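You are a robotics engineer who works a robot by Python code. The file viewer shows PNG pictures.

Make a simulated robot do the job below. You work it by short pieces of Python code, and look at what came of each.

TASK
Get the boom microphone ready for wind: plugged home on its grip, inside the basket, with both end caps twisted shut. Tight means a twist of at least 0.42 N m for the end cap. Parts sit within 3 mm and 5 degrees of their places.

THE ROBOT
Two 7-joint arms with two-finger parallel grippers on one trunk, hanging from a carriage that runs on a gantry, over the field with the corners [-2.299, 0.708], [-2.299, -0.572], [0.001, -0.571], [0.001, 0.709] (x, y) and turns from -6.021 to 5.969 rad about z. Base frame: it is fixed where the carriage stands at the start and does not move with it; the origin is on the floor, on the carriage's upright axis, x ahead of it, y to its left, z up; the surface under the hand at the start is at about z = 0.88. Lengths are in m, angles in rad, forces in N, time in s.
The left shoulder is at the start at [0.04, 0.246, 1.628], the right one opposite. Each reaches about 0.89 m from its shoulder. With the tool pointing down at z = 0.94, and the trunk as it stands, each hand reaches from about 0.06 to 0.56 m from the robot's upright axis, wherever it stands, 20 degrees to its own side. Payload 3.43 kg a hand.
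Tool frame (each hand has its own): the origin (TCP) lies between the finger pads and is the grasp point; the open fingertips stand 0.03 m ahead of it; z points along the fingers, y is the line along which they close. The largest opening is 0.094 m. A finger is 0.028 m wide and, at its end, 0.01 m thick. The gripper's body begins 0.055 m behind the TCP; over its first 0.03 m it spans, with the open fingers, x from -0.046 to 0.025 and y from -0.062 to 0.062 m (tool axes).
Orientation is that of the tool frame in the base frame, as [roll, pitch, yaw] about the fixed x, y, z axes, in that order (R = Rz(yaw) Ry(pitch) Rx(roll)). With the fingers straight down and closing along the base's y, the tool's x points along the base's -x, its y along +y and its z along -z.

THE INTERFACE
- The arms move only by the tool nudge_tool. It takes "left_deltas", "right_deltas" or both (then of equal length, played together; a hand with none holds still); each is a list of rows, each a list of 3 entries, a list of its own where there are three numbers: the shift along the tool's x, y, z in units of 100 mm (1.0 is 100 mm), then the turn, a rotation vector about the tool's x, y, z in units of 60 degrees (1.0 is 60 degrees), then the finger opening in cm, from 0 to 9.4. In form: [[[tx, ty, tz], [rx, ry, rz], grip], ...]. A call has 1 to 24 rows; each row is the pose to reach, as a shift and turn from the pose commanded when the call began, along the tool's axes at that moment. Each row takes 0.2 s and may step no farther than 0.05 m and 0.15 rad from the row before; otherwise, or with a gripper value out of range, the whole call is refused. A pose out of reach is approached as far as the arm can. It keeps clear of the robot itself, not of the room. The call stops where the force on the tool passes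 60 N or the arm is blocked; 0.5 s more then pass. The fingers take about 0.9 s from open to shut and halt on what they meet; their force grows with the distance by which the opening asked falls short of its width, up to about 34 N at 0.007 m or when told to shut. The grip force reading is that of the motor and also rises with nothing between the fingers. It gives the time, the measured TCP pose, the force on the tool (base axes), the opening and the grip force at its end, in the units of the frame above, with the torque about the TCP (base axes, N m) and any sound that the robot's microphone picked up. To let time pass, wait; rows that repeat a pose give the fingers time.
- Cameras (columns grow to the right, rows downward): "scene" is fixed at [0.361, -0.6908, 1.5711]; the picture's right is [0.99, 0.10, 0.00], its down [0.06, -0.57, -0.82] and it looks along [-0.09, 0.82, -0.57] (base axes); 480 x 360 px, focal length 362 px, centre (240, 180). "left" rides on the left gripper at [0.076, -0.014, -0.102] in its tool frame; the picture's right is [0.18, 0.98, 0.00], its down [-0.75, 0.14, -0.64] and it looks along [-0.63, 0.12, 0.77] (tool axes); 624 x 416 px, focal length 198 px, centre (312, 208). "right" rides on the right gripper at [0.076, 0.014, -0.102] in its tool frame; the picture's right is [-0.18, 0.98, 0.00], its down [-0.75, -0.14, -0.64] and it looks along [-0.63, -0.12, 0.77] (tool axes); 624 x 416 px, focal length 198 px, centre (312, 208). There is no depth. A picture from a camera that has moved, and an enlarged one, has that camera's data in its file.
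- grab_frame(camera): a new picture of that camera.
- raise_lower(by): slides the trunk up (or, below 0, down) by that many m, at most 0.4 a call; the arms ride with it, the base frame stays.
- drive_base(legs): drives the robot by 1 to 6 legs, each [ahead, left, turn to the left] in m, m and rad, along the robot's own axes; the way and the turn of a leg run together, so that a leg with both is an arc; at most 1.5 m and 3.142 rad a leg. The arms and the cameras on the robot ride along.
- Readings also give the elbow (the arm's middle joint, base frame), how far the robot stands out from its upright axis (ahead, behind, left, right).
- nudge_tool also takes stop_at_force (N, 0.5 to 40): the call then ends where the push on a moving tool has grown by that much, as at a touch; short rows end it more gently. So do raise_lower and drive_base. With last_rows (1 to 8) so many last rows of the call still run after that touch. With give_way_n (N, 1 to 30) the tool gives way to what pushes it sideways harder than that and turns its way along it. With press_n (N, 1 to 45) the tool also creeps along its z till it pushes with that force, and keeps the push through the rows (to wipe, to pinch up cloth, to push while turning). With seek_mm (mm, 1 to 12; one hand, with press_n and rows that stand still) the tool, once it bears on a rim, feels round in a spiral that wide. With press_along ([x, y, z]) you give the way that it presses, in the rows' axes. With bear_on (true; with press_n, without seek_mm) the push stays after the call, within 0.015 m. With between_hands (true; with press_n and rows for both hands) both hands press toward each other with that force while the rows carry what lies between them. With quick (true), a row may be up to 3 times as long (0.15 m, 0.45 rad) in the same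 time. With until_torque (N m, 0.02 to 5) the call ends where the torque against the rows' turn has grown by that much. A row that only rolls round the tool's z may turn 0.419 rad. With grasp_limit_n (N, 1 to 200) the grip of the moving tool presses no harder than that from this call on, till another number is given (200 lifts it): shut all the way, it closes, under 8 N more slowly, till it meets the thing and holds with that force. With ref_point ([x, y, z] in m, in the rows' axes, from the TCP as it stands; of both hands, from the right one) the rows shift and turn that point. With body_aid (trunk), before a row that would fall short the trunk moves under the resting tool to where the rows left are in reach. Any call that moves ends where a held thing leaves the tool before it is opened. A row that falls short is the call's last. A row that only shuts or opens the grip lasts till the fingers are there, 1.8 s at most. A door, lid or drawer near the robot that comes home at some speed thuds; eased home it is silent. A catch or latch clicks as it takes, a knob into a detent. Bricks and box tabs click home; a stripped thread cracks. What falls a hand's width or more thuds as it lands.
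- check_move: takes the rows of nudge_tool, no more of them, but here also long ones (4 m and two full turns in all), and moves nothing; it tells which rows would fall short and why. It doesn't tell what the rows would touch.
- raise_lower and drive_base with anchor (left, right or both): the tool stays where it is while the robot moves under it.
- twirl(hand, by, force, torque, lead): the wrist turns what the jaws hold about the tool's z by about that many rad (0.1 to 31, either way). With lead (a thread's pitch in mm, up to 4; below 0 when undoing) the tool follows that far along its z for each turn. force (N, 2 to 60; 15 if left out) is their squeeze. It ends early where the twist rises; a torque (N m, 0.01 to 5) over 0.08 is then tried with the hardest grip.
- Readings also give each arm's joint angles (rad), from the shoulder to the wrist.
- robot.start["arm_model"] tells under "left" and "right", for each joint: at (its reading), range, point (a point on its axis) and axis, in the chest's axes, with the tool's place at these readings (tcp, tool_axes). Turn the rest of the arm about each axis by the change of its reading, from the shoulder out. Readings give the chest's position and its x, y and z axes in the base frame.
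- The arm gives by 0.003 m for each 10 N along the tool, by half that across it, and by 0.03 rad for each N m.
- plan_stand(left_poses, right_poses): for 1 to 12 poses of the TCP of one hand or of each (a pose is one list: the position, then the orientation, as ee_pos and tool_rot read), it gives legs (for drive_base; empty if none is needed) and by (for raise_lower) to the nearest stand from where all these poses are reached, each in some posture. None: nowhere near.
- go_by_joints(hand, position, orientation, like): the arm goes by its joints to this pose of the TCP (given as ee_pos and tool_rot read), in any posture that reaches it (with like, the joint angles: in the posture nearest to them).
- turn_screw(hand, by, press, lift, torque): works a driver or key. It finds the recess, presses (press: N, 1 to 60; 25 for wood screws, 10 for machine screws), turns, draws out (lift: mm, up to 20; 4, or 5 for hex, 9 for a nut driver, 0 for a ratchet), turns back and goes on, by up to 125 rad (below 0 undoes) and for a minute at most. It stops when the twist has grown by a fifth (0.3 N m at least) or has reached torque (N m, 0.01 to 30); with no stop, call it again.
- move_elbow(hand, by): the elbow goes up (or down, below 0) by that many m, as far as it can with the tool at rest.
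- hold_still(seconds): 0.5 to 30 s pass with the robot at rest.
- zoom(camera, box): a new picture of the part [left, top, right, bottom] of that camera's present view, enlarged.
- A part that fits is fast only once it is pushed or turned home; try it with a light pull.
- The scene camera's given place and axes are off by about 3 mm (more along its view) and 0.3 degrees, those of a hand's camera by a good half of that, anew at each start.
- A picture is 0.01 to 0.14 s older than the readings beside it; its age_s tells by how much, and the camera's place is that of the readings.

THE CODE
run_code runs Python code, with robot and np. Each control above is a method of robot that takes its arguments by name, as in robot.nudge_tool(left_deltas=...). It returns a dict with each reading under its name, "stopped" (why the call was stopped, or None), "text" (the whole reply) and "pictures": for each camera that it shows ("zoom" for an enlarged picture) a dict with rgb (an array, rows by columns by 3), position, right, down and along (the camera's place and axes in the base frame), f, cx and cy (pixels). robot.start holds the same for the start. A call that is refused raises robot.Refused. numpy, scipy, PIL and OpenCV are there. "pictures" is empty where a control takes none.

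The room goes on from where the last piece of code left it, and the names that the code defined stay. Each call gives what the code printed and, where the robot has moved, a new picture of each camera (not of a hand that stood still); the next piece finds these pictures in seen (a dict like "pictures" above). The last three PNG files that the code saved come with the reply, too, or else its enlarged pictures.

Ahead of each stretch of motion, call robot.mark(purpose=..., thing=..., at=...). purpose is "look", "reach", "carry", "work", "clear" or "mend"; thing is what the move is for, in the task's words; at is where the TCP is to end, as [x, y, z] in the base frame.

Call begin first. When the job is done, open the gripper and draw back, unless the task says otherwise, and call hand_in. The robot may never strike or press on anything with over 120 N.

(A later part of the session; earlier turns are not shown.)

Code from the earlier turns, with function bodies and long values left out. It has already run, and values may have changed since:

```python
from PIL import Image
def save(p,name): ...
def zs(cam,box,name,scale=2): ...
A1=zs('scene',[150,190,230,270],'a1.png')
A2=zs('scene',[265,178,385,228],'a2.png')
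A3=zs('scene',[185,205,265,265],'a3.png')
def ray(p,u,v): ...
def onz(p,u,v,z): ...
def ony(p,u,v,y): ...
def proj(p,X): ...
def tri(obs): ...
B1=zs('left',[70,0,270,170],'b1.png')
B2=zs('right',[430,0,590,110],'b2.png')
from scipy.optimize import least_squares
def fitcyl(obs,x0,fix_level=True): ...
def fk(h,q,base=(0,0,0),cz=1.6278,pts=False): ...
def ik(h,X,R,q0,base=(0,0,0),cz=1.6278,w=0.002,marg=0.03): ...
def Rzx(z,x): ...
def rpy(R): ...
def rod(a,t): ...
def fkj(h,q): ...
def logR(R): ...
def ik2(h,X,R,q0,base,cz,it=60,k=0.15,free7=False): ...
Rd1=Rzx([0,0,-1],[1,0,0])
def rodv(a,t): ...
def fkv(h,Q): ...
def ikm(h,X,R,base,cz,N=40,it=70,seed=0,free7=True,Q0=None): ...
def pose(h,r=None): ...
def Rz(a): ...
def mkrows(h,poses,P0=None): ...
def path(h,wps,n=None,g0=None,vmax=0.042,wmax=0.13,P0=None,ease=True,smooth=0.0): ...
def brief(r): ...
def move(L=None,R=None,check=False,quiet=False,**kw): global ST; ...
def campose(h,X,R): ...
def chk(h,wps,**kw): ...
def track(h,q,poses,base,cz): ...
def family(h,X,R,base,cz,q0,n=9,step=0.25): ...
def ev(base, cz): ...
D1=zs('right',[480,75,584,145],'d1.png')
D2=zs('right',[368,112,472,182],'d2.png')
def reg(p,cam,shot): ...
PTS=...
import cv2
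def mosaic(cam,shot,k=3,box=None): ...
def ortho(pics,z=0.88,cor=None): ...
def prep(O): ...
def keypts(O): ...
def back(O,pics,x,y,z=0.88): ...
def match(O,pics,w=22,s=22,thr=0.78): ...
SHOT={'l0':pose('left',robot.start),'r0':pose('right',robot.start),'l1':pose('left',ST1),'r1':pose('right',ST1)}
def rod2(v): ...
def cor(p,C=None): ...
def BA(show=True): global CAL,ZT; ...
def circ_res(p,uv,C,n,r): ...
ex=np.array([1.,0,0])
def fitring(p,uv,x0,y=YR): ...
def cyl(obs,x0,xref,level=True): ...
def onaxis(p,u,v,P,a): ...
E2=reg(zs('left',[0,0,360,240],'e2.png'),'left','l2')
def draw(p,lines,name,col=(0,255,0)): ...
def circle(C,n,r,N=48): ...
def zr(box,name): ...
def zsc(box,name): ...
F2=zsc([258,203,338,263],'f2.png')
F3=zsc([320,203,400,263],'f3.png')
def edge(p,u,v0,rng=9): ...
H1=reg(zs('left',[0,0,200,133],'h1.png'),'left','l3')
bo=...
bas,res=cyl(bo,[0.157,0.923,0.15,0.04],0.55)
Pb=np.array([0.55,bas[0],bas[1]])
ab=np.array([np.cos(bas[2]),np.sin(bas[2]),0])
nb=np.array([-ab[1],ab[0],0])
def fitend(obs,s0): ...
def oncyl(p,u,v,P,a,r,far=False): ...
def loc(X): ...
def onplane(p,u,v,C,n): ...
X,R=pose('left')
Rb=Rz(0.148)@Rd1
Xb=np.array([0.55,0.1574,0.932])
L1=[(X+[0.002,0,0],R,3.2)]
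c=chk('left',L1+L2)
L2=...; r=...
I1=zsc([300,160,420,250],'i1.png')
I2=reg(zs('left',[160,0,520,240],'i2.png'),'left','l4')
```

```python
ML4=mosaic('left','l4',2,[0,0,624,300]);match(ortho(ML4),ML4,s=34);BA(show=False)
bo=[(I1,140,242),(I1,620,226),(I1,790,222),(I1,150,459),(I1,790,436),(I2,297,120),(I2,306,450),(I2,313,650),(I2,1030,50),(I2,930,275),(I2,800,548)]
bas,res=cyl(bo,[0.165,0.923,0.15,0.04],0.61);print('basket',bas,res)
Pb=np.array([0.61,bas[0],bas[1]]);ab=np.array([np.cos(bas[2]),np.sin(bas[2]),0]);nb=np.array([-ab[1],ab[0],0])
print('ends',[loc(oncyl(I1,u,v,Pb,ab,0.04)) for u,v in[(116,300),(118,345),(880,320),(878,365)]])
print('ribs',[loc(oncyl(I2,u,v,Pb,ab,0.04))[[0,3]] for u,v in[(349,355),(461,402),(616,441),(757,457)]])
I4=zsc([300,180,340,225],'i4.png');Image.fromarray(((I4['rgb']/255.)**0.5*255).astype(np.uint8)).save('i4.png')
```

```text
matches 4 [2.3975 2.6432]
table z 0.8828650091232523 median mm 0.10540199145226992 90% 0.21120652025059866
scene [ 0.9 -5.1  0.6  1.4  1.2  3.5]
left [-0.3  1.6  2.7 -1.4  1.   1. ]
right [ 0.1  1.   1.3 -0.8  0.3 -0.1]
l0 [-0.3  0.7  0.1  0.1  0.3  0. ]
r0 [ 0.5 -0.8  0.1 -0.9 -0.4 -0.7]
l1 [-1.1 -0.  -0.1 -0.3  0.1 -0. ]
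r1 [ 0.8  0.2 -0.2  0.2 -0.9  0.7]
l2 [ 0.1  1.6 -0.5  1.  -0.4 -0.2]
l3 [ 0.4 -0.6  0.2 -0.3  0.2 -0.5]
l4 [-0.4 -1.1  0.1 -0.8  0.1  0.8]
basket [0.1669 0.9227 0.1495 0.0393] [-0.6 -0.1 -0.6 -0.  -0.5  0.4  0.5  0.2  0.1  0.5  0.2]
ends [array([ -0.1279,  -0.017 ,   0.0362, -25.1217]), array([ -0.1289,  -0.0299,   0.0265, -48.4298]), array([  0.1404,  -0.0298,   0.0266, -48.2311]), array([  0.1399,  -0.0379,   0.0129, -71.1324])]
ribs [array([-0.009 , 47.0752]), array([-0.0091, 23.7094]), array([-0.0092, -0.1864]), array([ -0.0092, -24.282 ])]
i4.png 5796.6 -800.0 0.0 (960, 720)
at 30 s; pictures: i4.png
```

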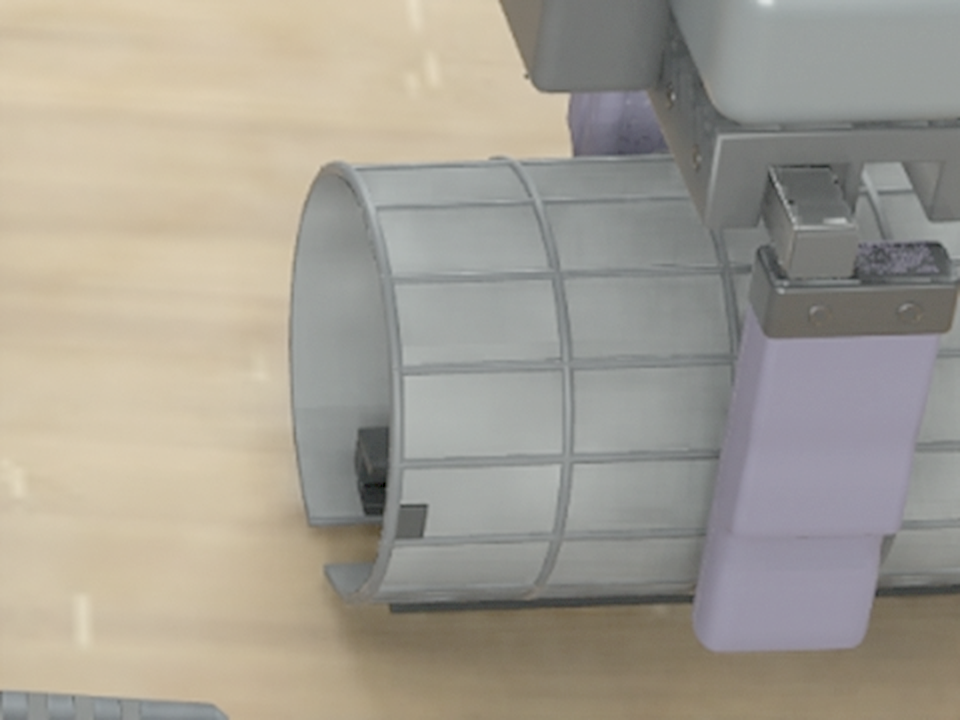

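```python
Rb=Rz(0.1495)@Rd1;Xb=Pb+ab*0.006;Xb[2]=0.932
Ll=path('left',[(Xb,Rb,9.4)],vmax=0.03)
c=chk('left',Ll+[(Xb+[0,0,0.05],Rb,0),([0.60,-0.05,1.06],Rd1,0),([0.585,-0.1113,1.068],Rd1,0),([0.31,-0.1113,1.068],Rd1,0)])
if 'short' not in c['text']:
    robot.mark(purpose='mend',thing='basket',at=Xb.tolist())
    r=move(L=Ll+[(Xb,Rb,9.4),(Xb,Rb,6.5)],grasp_limit_n=22)
```

```text
every row is in reach
left [0.6145, 0.1647, 0.9316] [-3.136, -0.003, 0.156] F [0.5, 1.1, -0.3] T [0.0, -0.11, -0.04] gap 0.081 20.0 q [-0.283, 0.15, 1.363, 1.025, -0.614, -1.028, -2.227]
right [0.1198, -0.0421, 1.19] [3.135, 0.002, 1.471] F [0.4, 0.1, 0.3] T [0.0, 0.02, -0.04] gap 0.055 0.1 q [0.023, -0.068, -1.122, 1.831, -0.024, -1.895, 1.248]
t 32.6 stopped None chest [-0.0043, 0.1693, 1.6287] {'left_mean force': [0.16, 0.07, -0.23], 'right_mean force': [0.18, -0.02, -0.08], "left joints allow a turn about the tool's z of": [2.967, -6.283]}
at 33 s; pictures: scene, left
```

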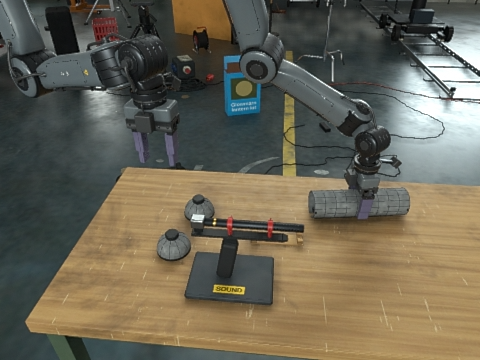

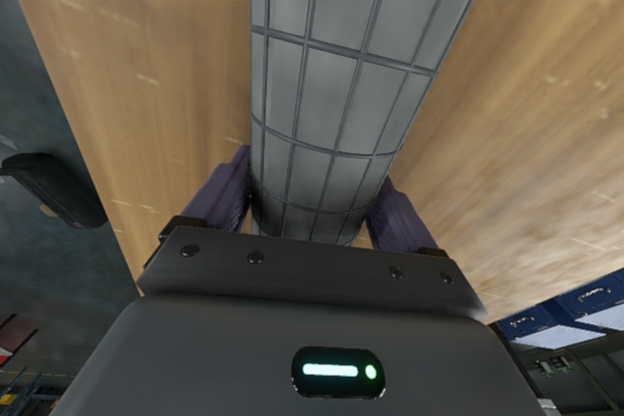

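```python
Xg_,Rg_=pose('left')
# basket in the hand: centred between the pads, level as it lay
hz=Xg_[2]-0.9233
endH=np.array([-0.1335,0,hz])
Rbi=Rz(-rpy(Rg_)[2])@Rg_
Xi=np.array([0.417,-0.1113,1.0595])-Rbi@endH;print(Xi,rpy(Rbi))
Ll=path('left',[(Xg_+[0,-0.003,0.04],Rg_,6.5),([0.605,-0.03,1.055],Rbi,6.5),(Xi+[0.045,0.004,0],Rbi,6.5),(Xi+[0.025,0,0],Rbi,6.5),(Xi,Rbi,6.5)],vmax=0.03)
Ll=Ll
print(len(Ll),np.array([p[0] for p in Ll])[-6:])
c=chk('left',Ll)
```

```text
[ 0.5505 -0.1113  1.0682] [-3.136, -0.0029999999999998916, 2.220446049250313e-16]
14 [[ 0.6048 -0.0327  1.0556]
 [ 0.6027 -0.0669  1.0624]
 [ 0.599  -0.0979  1.0673]
 [ 0.5843 -0.1106  1.0682]
 [ 0.5609 -0.1113  1.0682]
 [ 0.5505 -0.1113  1.0682]]
   every row is in reach
at 33 s; pictures: scene
```

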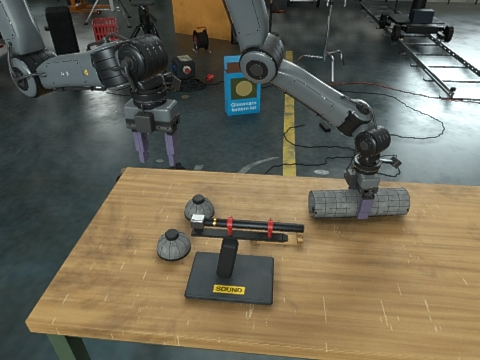

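```python
robot.mark(purpose='carry',thing='basket',at=Xi.tolist())
r=move(L=Ll)
SHOT['r2']=pose('right');SHOT['l5']=pose('left')
def gam(p,name,g=0.55):Image.fromarray(((p['rgb']/255.)**g*255).astype(np.uint8)).save(name)
J1=reg(zs('right',[474,60,624,160],'j1.png'),'right','r2');gam(J1,'j1.png')
J2=zsc([258,195,338,255],'j2.png');J3=zsc([335,195,425,262],'j3.png')
```

```text
left [0.5518, -0.1098, 1.0697] [-3.138, -0.001, -0.003] F [0.0, -0.5, -1.0] T [-0.03, -0.01, -0.01] gap 0.0807 19.8 q [0.019, 0.044, 1.038, 1.524, -0.75, -1.571, -1.864]
right [0.1198, -0.042, 1.1899] [3.135, 0.002, 1.471] F [0.3, -0.1, 0.7] T [0.02, 0.01, 0.0] gap 0.055 0.1 q [0.023, -0.068, -1.122, 1.831, -0.024, -1.897, 1.248]
t 35.9 stopped None chest [-0.0043, 0.1694, 1.6285] {"left joints allow a turn about the tool's z of": [1.92, -6.283]}

j1.png 1646.4 -1347.8 1231.4 (1248, 832)
j2.png 4347.6 -216.0 -180.0 (960, 720)
j3.png 3864.4 -1013.4 -157.4 (960, 720)
at 36 s; pictures: scene, left, j1.png, j2.png, j3.png
```

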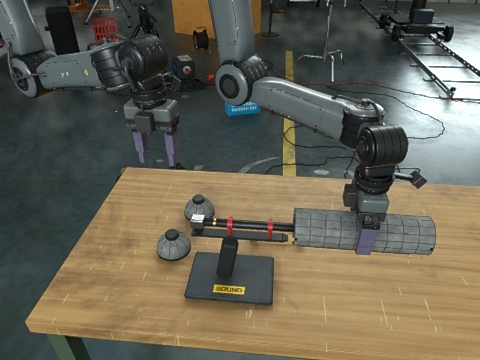

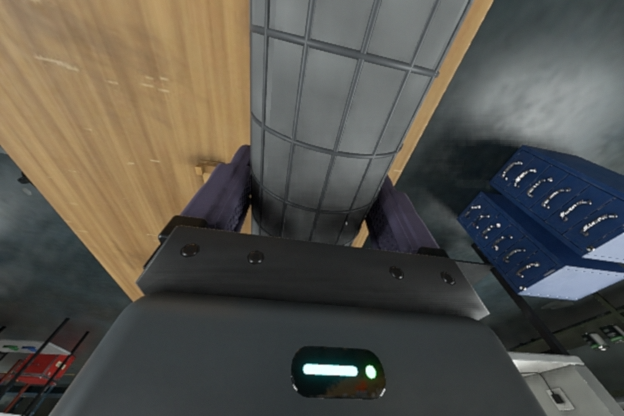

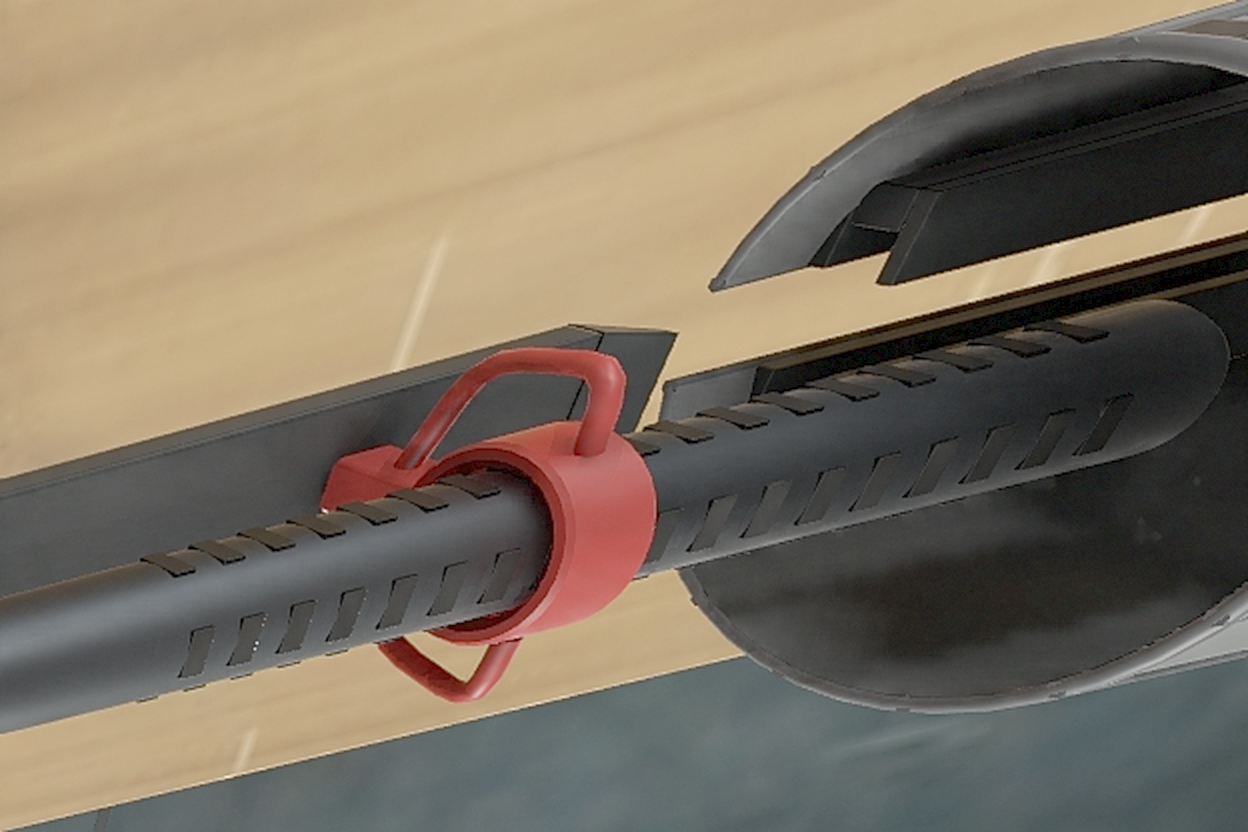

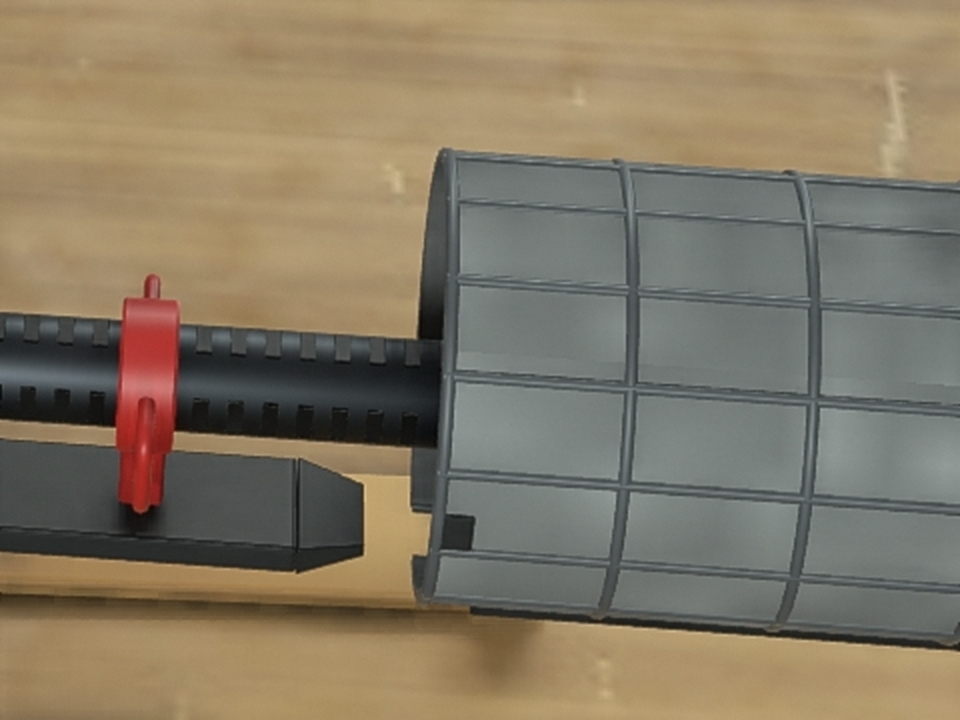

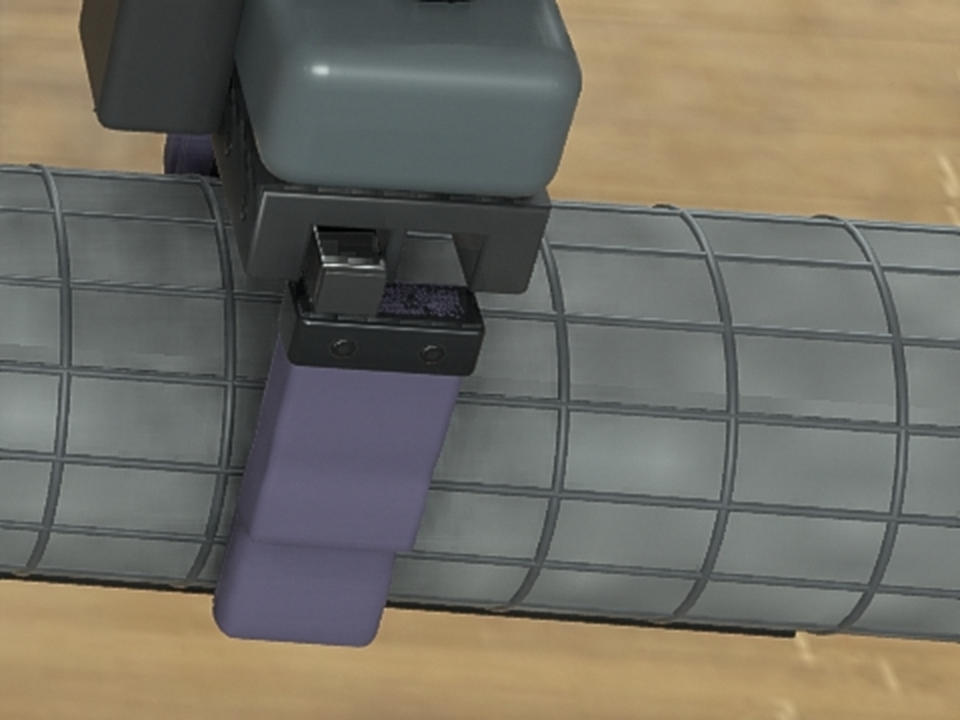

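```python
MR2=mosaic('right','r2',3,[100,0,624,200]);match(ortho(MR2),MR2,s=34)
PTS['tip+'].append((J1,678,333));PTS['sh+'].append((J1,603,332))
BA()
J4=reg(zs('right',[540,66,624,122],'j4.png'),'right','r2');gam(J4,'j4.png',0.45)
J5=reg(zs('left',[200,0,500,200],'j5.png'),'left','l5')
```

```text
matches 40 [-1.789   8.7826]
table z 0.8826747948090427 median mm 0.09433933860303448 90% 0.20436264576660976
scene [ 0.7 -5.   0.7  1.4  1.4  3.6]
left [-0.3  1.5  2.8 -1.3  0.9  1.1]
right [ 0.1  1.1  1.3 -0.4  0.6  0.4]
l0 [-0.3  0.7  0.1  0.1  0.2 -0. ]
r0 [ 0.5 -0.9 -0.1 -1.3 -0.3 -0.6]
l1 [-1.1  0.  -0.1 -0.2  0.1 -0.1]
r1 [ 0.6  0.3 -0.4  0.1 -0.2  0.7]
l2 [ 0.1  1.6 -0.5  1.  -0.4 -0.2]
l3 [ 0.4 -0.6  0.2 -0.3  0.4 -0.5]
l4 [-0.3 -1.1  0.1 -0.8  0.1  0.7]
r2 [ 0.3 -0.3  0.4  0.  -1.2 -0. ]
l5 [0. 0. 0. 0. 0. 0.]
tip+ [ 0.4067 -0.1035  1.0285] [0.2  0.07 0.27 0.07]
sh+ [ 0.3945 -0.0996  1.0303] [0.14 0.11 0.19 0.12]
sh- [ 0.3943 -0.1231  1.0309] [0.12 0.08 0.06]
rear- [ 0.1969 -0.1228  1.0306] [0.23 0.23]
baseBL [ 0.1866 -0.0464  0.8981] [0.19 0.19]
baseBR [ 0.377  -0.046   0.8979] [0.7  0.66 1.04]
lblTL [ 0.2463 -0.1467  0.8993] [0.15 0.15]
lblBR [ 0.3165 -0.1666  0.8994] [0.15 0.15]
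lug [0.6532 0.1325 0.9242] [0.25 0.25]
j4.png 2940.2 -3387.4 2109.8 (1248, 832)
j5.png 823.2 466.0 865.2 (1248, 832)
at 36 s; pictures: j4.png, j5.png
```

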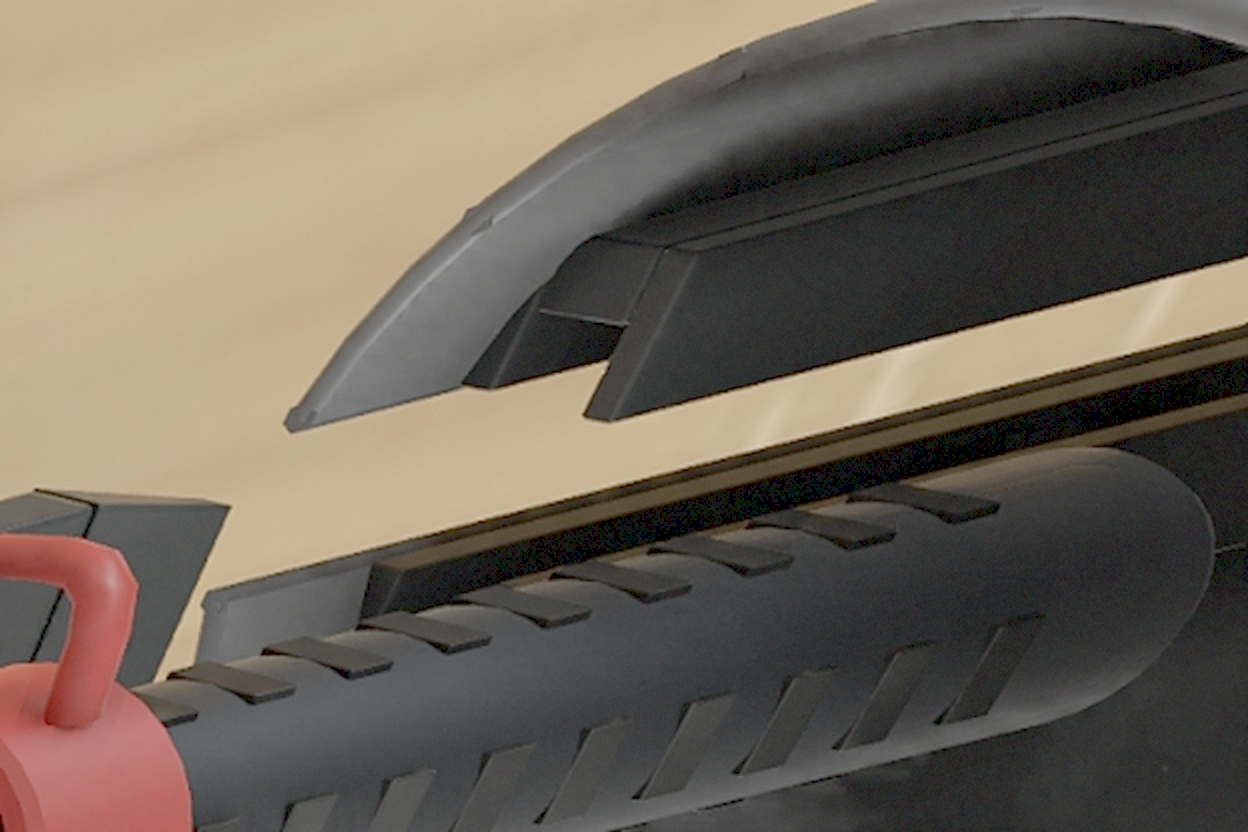

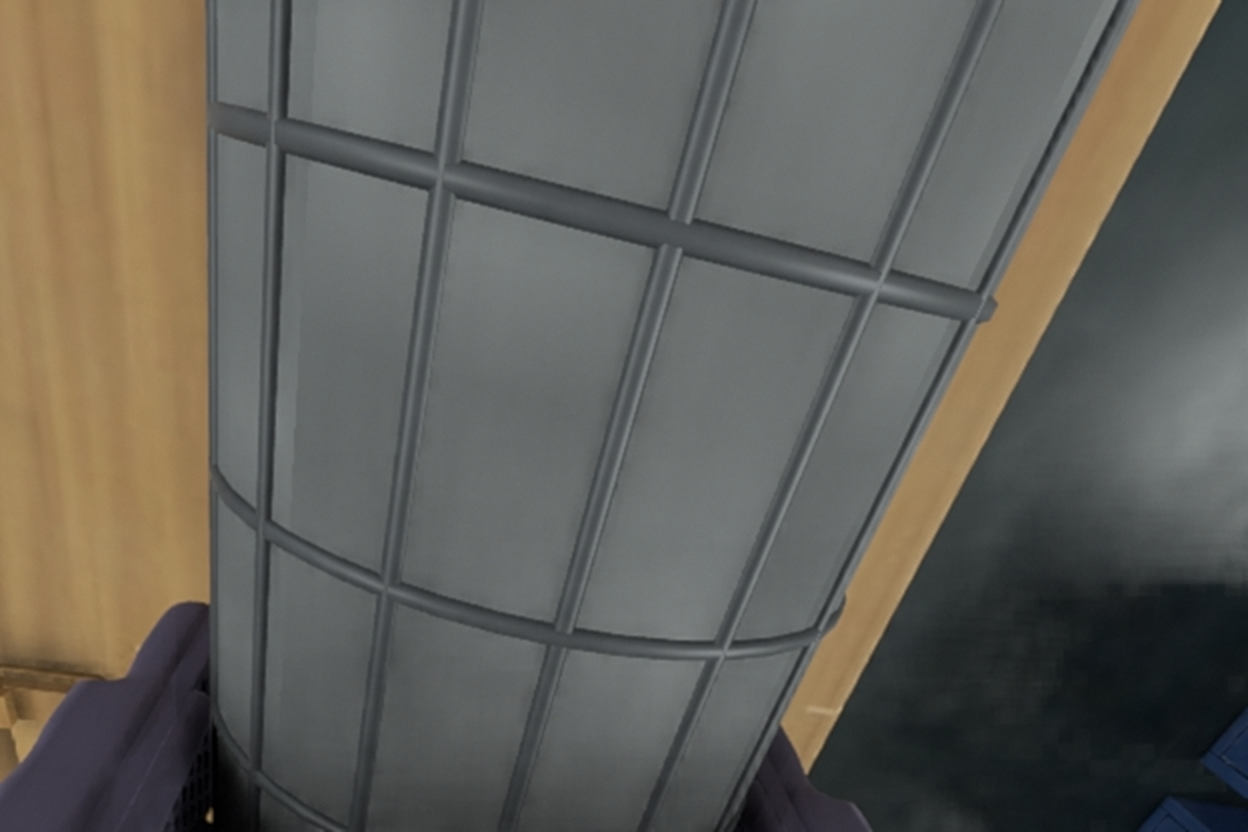

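```python
P0b=np.array([0.419,-0.110,1.060])
obs=[(J2,u,v) for u,v in[(453,279),(449,376),(442,474),(629,212),(633,292),(630,389),(624,486),(614,565),(809,223),(814,304),(812,402),(805,499),(793,577)]]
obs+=[(J3,u,v) for u,v in[(562,319),(564,404),(557,492),(545,561),(711,258),(728,329),(733,415),(724,502),(708,573),(878,268),(897,339),(903,427),(895,515),(877,585)]]
obs+=[(J5,u,v) for u,v in[(273,131),(441,177),(677,233),(877,283),(263,524),(389,590),(562,639),(721,651)]]
idx=[]
for p,u,v in obs:
    X=oncyl(p,u,v,P0b,ex,0.04)-P0b;idx.append((round(X[0]/0.0298),round(np.degrees(np.arctan2(X[1],X[2]))/24)))
print(idx)
rim=[(J1,u,v) for u,v in[(740,243),(812,172),(900,107),(1000,62),(1100,36),(700,610),(760,667),(850,704),(950,714),(1050,699)]]
def bres(q):
    P=q[:3];Rr_=rod2(q[3:6]);r=[]
    for (p,u,v),(i,k) in zip(obs,idx):
        X=P+Rr_@[i*q[6],q[7]*np.sin(np.radians(24*k)),q[7]*np.cos(np.radians(24*k))];o,d=ray(cor(p),u,v);w=X-o;r+=list((w-d*(w@d))*(0.4 if p is J5 else 1))
    for p,u,v in rim:r+=circ_res(p,[(u,v)],P,Rr_@ex,q[8])
    return r
s=least_squares(bres,np.r_[P0b,0,0,0,0.0298,0.04,0.0405]);qb=s.x;print(qb,np.abs(s.fun).max(),np.std(s.fun))
Rq=rod2(qb[3:6]);aq=Rq@ex
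print('slot',tri([(cor(J4),290,430),(cor(J2),412,508)]),tri([(cor(J4),204,596),(cor(J2),413,558)]))
for s0 in(0.009,0.010):
  print(s0,{k:onplane(J4,u,v,qb[:3]+aq*s0,aq) for k,(u,v) in dict(low_bot=(464,383),low_top=(491,387),side_bot=(540,311),side_top=(624,325),up_bot=(584,415),up_top=(609,420),far_low_top=(388,570)).items()})
print('rail top',ony(cor(J2),150,532,-0.1235),ony(cor(J2),150,561,-0.1235))
print('r2',fitring(D1,[(490,630),(520,530),(590,466),(645,456),(700,470),(740,520),(752,580),(730,660),(680,725),(605,746),(540,725),(503,680)],[0.36,1.058,0.013],y=-0.1114))
```

```text
[(0, -1), (0, -2), (0, -3), (1, 0), (1, -1), (1, -2), (1, -3), (1, -4), (2, 0), (2, -1), (2, -2), (2, -3), (2, -4), (6, -1), (6, -2), (6, -3), (6, -4), (7, 0), (7, -1), (7, -2), (7, -3), (7, -4), (8, 0), (8, -1), (8, -2), (8, -3), (8, -4), (7, 2), (7, 1), (7, 0), (7, -1), (6, 2), (6, 1), (6, 0), (6, -1)]
[ 0.4159 -0.1082  1.0601  0.0044  0.0007 -0.0028  0.0299  0.0394  0.0399] 0.0008924723183066641 0.00019439216498477852
slot (array([ 0.4155, -0.1018,  1.022 ]), [array([ 2.1, -1. ]), array([-0.3,  0.2])]) (array([ 0.4153, -0.1145,  1.0217]), [array([ 6.7, -2.5]), array([-1.4,  1.1])])
0.009 {'low_bot': array([ 0.4249, -0.1007,  1.0242]), 'low_top': array([ 0.4249, -0.1007,  1.0263]), 'side_bot': array([ 0.4249, -0.0951,  1.0271]), 'side_top': array([ 0.425 , -0.0951,  1.0333]), 'up_bot': array([ 0.4249, -0.1013,  1.0337]), 'up_top': array([ 0.4249, -0.1014,  1.0356]), 'far_low_top': array([ 0.4249, -0.1146,  1.0253])}
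0.01 {'low_bot': array([ 0.4259, -0.1012,  1.0233]), 'low_top': array([ 0.4259, -0.1011,  1.0254]), 'side_bot': array([ 0.4259, -0.0956,  1.0262]), 'side_top': array([ 0.426 , -0.0955,  1.0324]), 'up_bot': array([ 0.4259, -0.1018,  1.0328]), 'up_top': array([ 0.4259, -0.1018,  1.0347]), 'far_low_top': array([ 0.4259, -0.1151,  1.0243])}
rail top [ 0.3683 -0.1235  1.0326] [ 0.3686 -0.1235  1.0256]
r2 (array([0.3621, 1.0588, 0.0134]), np.float64(0.38713733724161753))
at 36 s; pictures: none, as the robot has not moved
```

```python
X,R=pose('left');Rc=rod2(np.array([-0.004,-0.0007,0.002]));Rn=Rc@R
Xn=np.array([qb[0],-0.1114,1.0589])+Rc@(X-qb[:3]);print(Xn-X)
Ll=[(Xn+[-d,0,0],Rn,6.5) for d in [0.003,0.008,0.014,0.02,0.03,0.04,0.05,0.06,0.07,0.08,0.09,0.10]]
robot.mark(purpose='carry',thing='basket',at=(Xn+[-0.23,0,0]).tolist())
r=move(L=Ll,stop_at_force=7)
K1=reg(zs('right',[440,60,624,183],'k1.png'),'right','r2');gam(K1,'k1.png')
K2=zsc([215,195,305,262],'k2.png')
```

```text
[-0.     -0.0029 -0.0011]
left [0.4513, -0.1126, 1.0675] [-3.138, 0.0, -0.003] F [-0.2, -1.0, -0.2] T [-0.01, 0.06, 0.0] gap 0.0807 19.9 q [-0.108, -0.124, 0.862, 1.737, -0.733, -1.573, -1.71]
right [0.1197, -0.042, 1.1899] [3.135, 0.002, 1.471] F [0.2, 0.1, -0.1] T [0.02, -0.01, 0.0] gap 0.055 0.2 q [0.023, -0.068, -1.122, 1.831, -0.024, -1.895, 1.248]
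t 40.3 stopped None chest [-0.0044, 0.1694, 1.6285] {"left joints allow a turn about the tool's z of": [1.92, -6.283]}

k1.png 1338.6 -862.4 1001.2 (1248, 832)
k2.png 3864.4 266.6 -157.4 (960, 720)
at 40 s; pictures: scene, left, k1.png, k2.png
```

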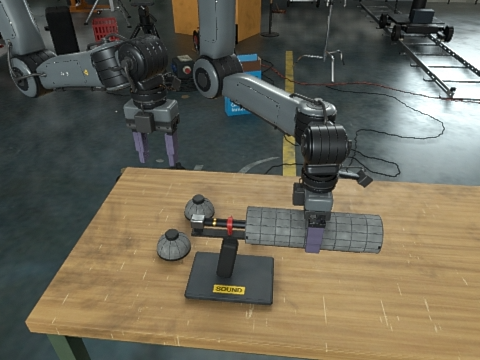

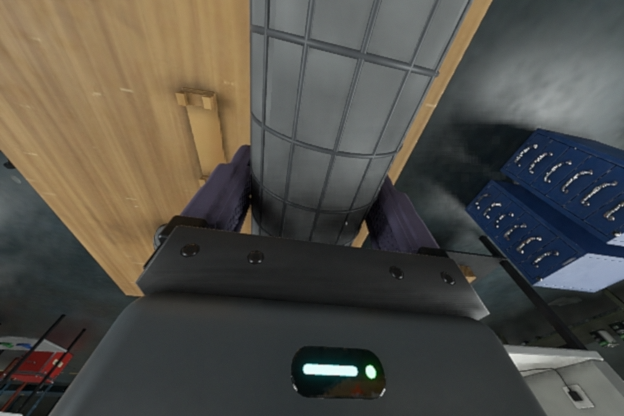

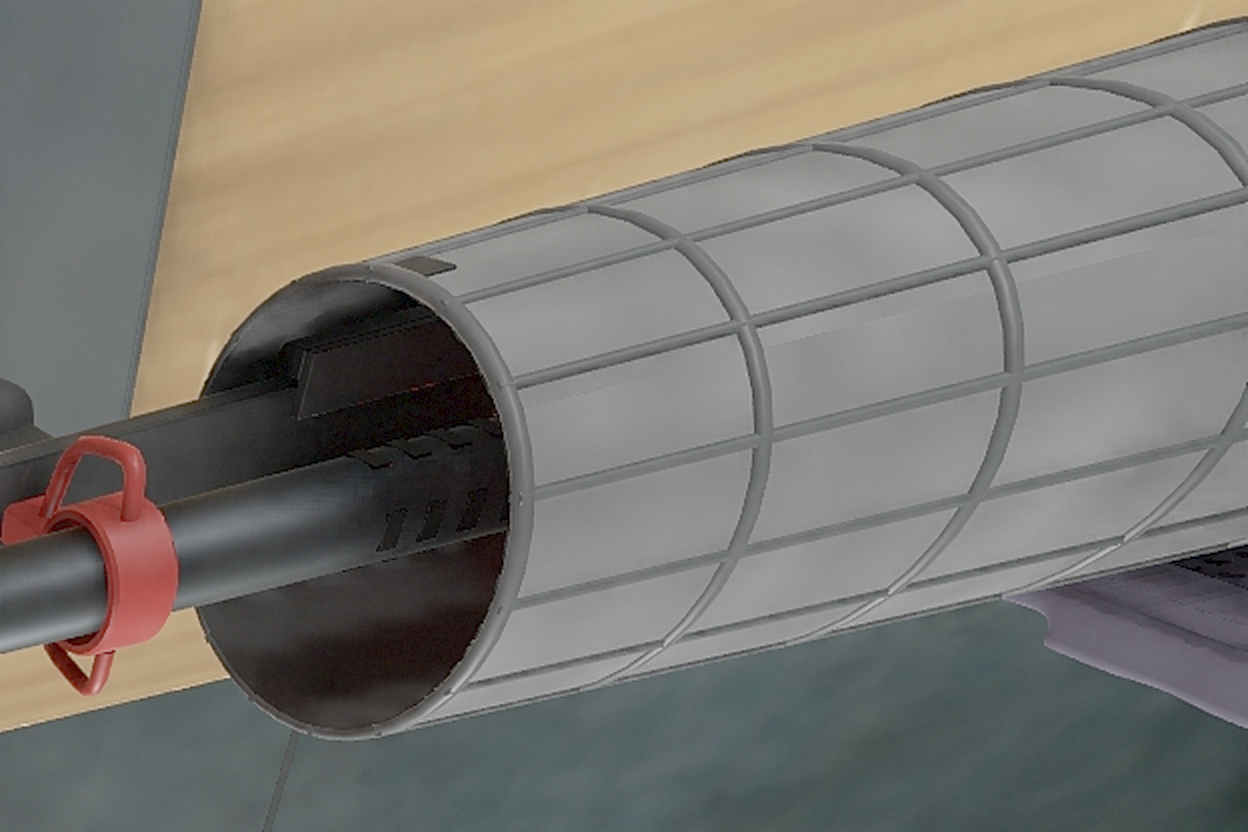

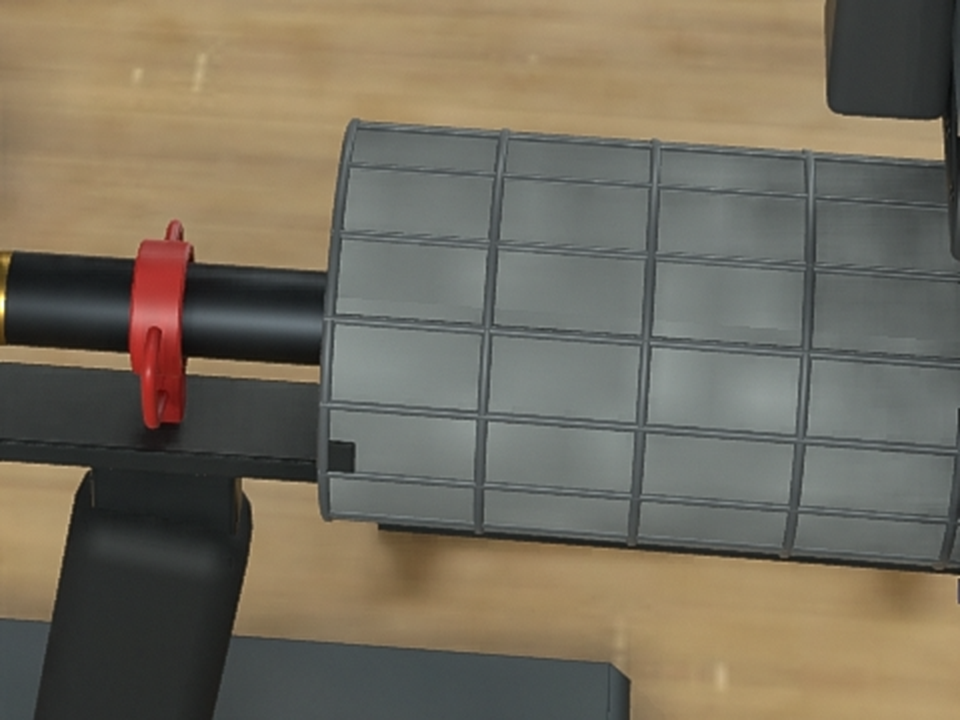

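```python
X,R=pose('left')
Ll=[(X+[-d,0,0],R,6.5) for d in list(np.arange(0.01,0.111,0.01))+list(np.arange(0.114,0.147,0.004))]
c=chk('left',Ll)
if 'short' not in c['text']:
    robot.mark(purpose='work',thing='basket',at=(X+[-0.13,0,0]).tolist())
    r=move(L=Ll,stop_at_force=9)
    K1=reg(zs('right',[360,90,520,197],'k1.png'),'right','r2');gam(K1,'k1.png')
    K2=zsc([170,190,260,257],'k2.png')
```

```text
every row is in reach
left [0.3154, -0.1115, 1.067] [3.137, -0.004, -0.002] F [1.8, -0.2, -2.0] T [0.01, -0.08, 0.04] gap 0.0807 19.9 q [-0.356, -0.126, 0.41, 1.915, -0.634, -1.524, -1.367]
right [0.1196, -0.042, 1.1899] [3.135, 0.002, 1.471] F [-0.1, 0.1, 0.2] T [-0.02, 0.01, 0.0] gap 0.055 0.0 q [0.023, -0.068, -1.122, 1.831, -0.024, -1.897, 1.248]
t 47.0 stopped stopped in row 20 (left hand): the force on the tool changed by as much as was asked; the commanded pose now lies on the row's line, as far along as the tool got chest [-0.0044, 0.1694, 1.6285] {"left joints allow a turn about the tool's z of": [2.269, -6.109], 'stopped in row 20 (left hand)': "the force on the tool changed by as much as was asked; the commanded pose now lies on the row's line, as far along as the tool got"}
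stopped in row 20 (left hand): the force on the tool changed by as much as was asked; the commanded pose now lies on the row's line, as far along as the tool got
k1.png 1538.8 -371.2 917.6 (1248, 832)
k2.png 3864.4 746.6 -104.0 (960, 720)
at 47 s; pictures: scene, left, k1.png, k2.png
```

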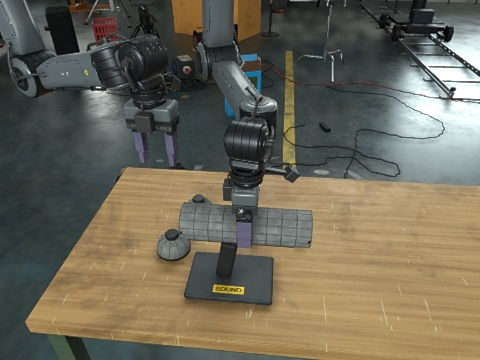

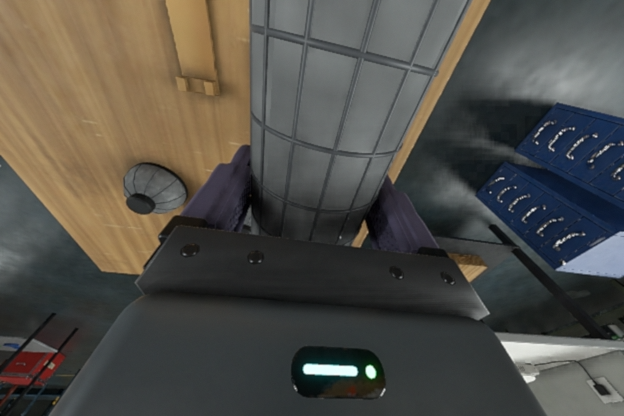

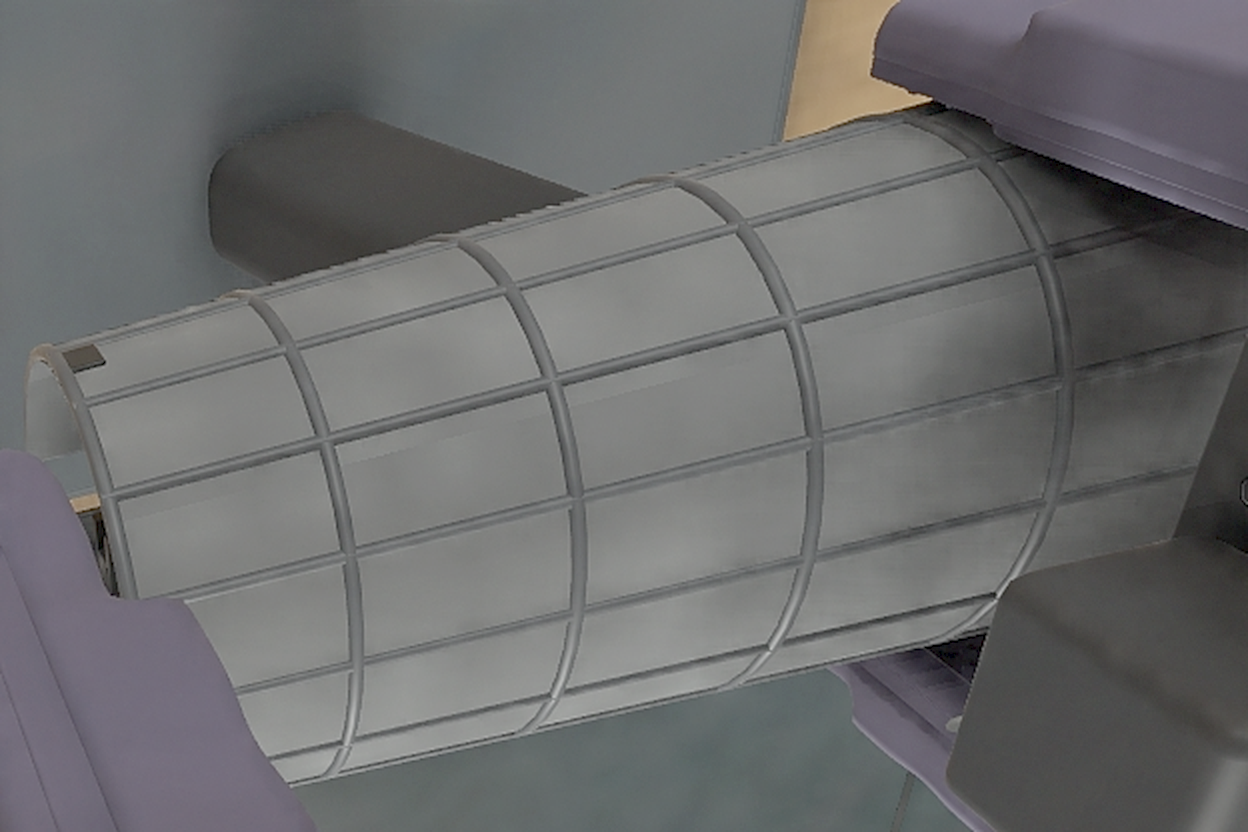

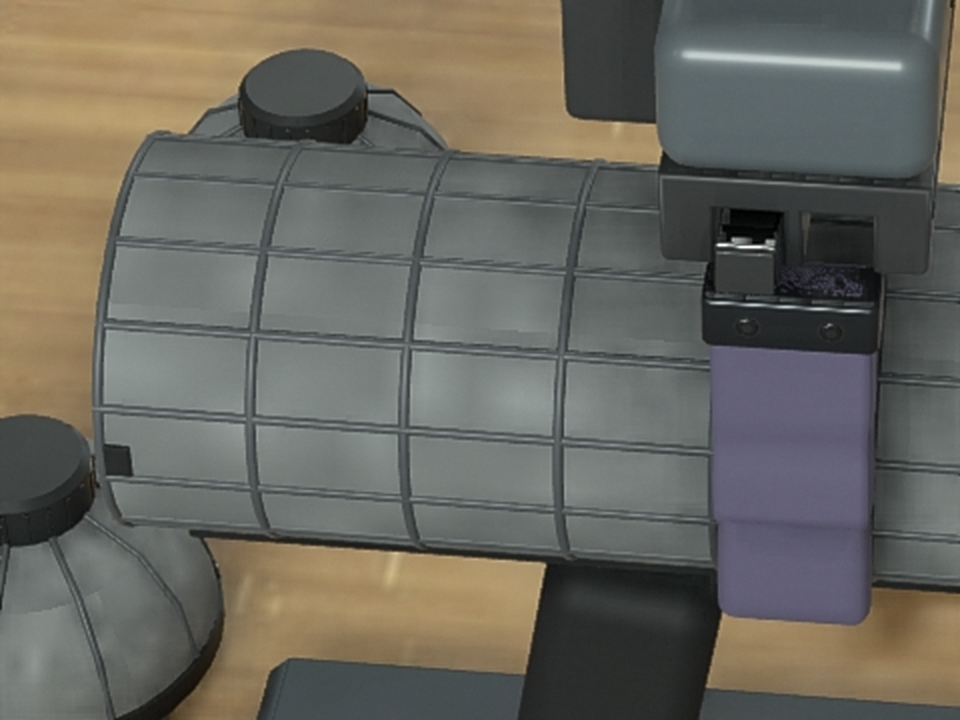

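```python
X,R=pose('left')
Ll=[(X+[-d,0,0],R,6.5) for d in np.arange(0.0015,0.0121,0.0015)]
robot.mark(purpose='work',thing='basket',at=(X+[-0.003,0,0]).tolist())
r=move(L=Ll,stop_at_force=17)
K3=zsc([170,190,260,257],'k3.png')
```

```text
left [0.3074, -0.1116, 1.0673] [3.139, -0.008, 0.0] F [10.2, 0.4, 1.1] T [0.04, -0.14, -0.12] gap 0.0811 19.4 q [-0.368, -0.11, 0.368, 1.918, -0.621, -1.524, -1.335]
right [0.1216, -0.042, 1.1892] [3.135, 0.001, 1.47] F [-0.3, 0.6, 0.8] T [-0.02, 0.01, -0.02] gap 0.055 0.1 q [0.023, -0.068, -1.122, 1.831, -0.024, -1.895, 1.248]
t 48.9 stopped None chest [-0.0029, 0.171, 1.6275] {"left joints allow a turn about the tool's z of": [2.443, -5.934]}

k3.png 3864.4 746.6 -104.0 (960, 720)
at 49 s; pictures: scene, left, k3.png
```

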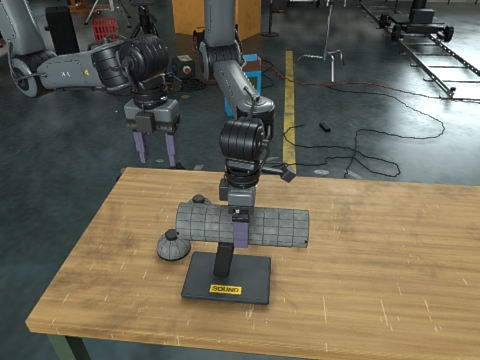

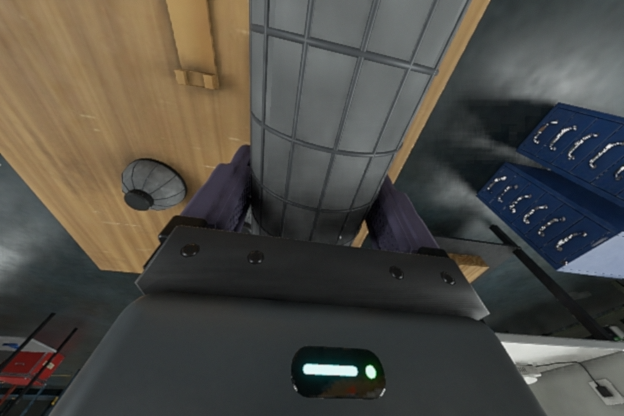

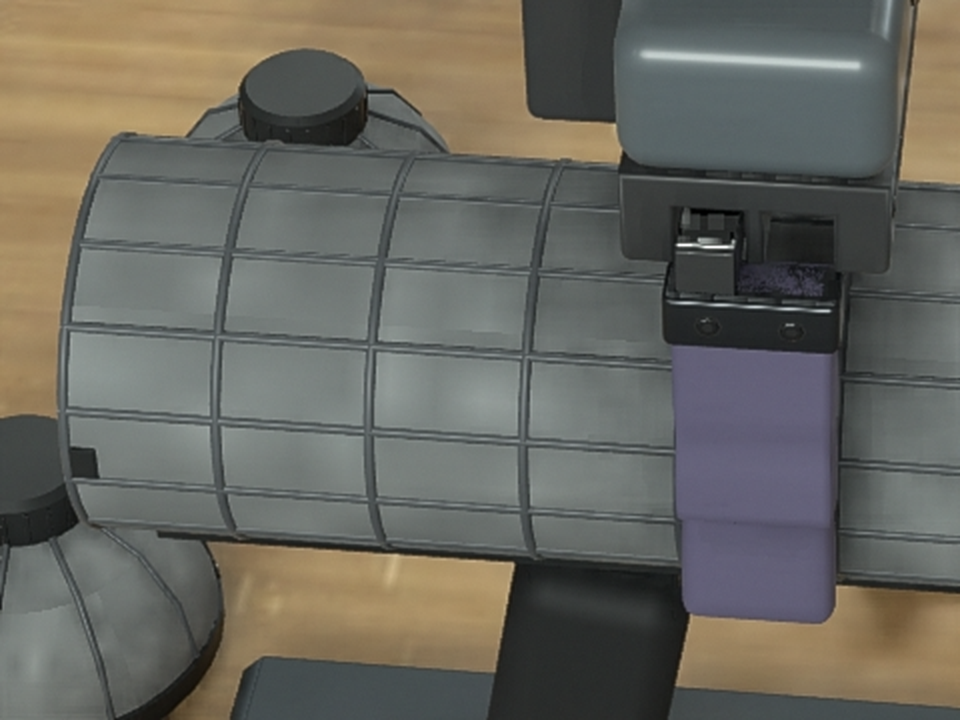

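```python
def shift(a,b,box,s=60):
    x0,y0,x1,y1=box;A=cv2.cvtColor(a['rgb'],cv2.COLOR_RGB2GRAY).astype(np.float32);B=cv2.cvtColor(b['rgb'],cv2.COLOR_RGB2GRAY).astype(np.float32)
    X0=max(x0-s,0);Y0=max(y0-12,0)
    c=cv2.matchTemplate(B[Y0:y1+12,X0:x1+s],A[y0:y1,x0:x1],cv2.TM_CCOEFF_NORMED);_,mx,_,(i,j)=cv2.minMaxLoc(c)
    dx=0.5*(c[j,i+1]-c[j,i-1])/(2*c[j,i]-c[j,i-1]-c[j,i+1]) if 0<i<c.shape[1]-1 else 0
    dy=0.5*(c[j+1,i]-c[j-1,i])/(2*c[j,i]-c[j-1,i]-c[j+1,i]) if 0<j<c.shape[0]-1 else 0
    return X0+i+dx-x0,Y0+j+dy-y0,mx
for nm,box,z in(('hoop1',(225,300,285,450),1.08),('hoop3',(530,330,590,470),1.08),('grip',(525,575,725,650),0.99),('base',(262,645,330,700),0.898)):
    dx,dy,mx=shift(K2,K3,box);u,v=(box[0]+box[2])/2,(box[1]+box[3])/2
    print(nm,round(dx,1),round(dy,1),round(mx,2),(onz(cor(K3),u+dx,v+dy,z)-onz(cor(K2),u,v,z))*1000)
print('base corner',onz(cor(A1),548,555,0.898),onz(cor(K2),289,659,0.898),onz(cor(K3),261,657,0.898))
K4=zsc([175,235,295,325],'k4.png');K5=zsc([245,190,325,250],'k5.png')
print(r['text'])
```

```text
hoop1 -35.0 1.9 0.97 [-6.5321 -1.1851  0.    ]
hoop3 -35.2 0.4 0.95 [-6.6038 -0.7628  0.    ]
grip -31.9 3.4 0.98 [-6.5321 -1.6245  0.    ]
base -26.2 -1.9 0.99 [-6.3502 -0.0196  0.    ]
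base corner [ 0.1863 -0.0465  0.898 ] [ 0.1851 -0.0462  0.898 ] [ 0.1783 -0.0462  0.898 ]
k4.png 2898.4 520.0 -440.0 (960, 720)
k5.png 4347.6 -60.0 -120.0 (960, 720)
t: 48.9
left_ee_pos: [0.3074, -0.1116, 1.0673]
left_tool_rot: [3.139, -0.008, 0.0]
left_ft_force: [10.2, 0.4, 1.1]
left_torque: [0.04, -0.14, -0.12]
left_finger_gap: 0.0811
left_finger_force: 19.4
left_joint angles: [-0.368, -0.11, 0.368, 1.918, -0.621, -1.524, -1.335]
left_elbow: [0.2157, 0.2236, 1.2997]
right_ee_pos: [0.1216, -0.042, 1.1892]
right_tool_rot: [3.135, 0.001, 1.47]
right_ft_force: [-0.3, 0.6, 0.8]
right_torque: [-0.02, 0.01, -0.02]
right_finger_gap: 0.055
right_finger_force: 0.1
right_joint angles: [0.023, -0.068, -1.122, 1.831, -0.024, -1.895, 1.248]
right_elbow: [-0.1987, 0.1087, 1.294]
left joints allow a turn about the tool's z of: [2.443, -5.934]
trunk travel left (down, up): [-0.781, 0.0]
robot x, y, heading: [-0.0047, 0.1699, -1.571]
stands out: [0.338, 0.125, 0.414, 0.309]
chest position: [-0.0029, 0.171, 1.6275]
chest axes: [[0.001, -1.0, 0.0], [1.0, 0.001, 0.0013], [-0.0013, 0.0, 1.0]]
at 49 s; pictures: k4.png, k5.png
```

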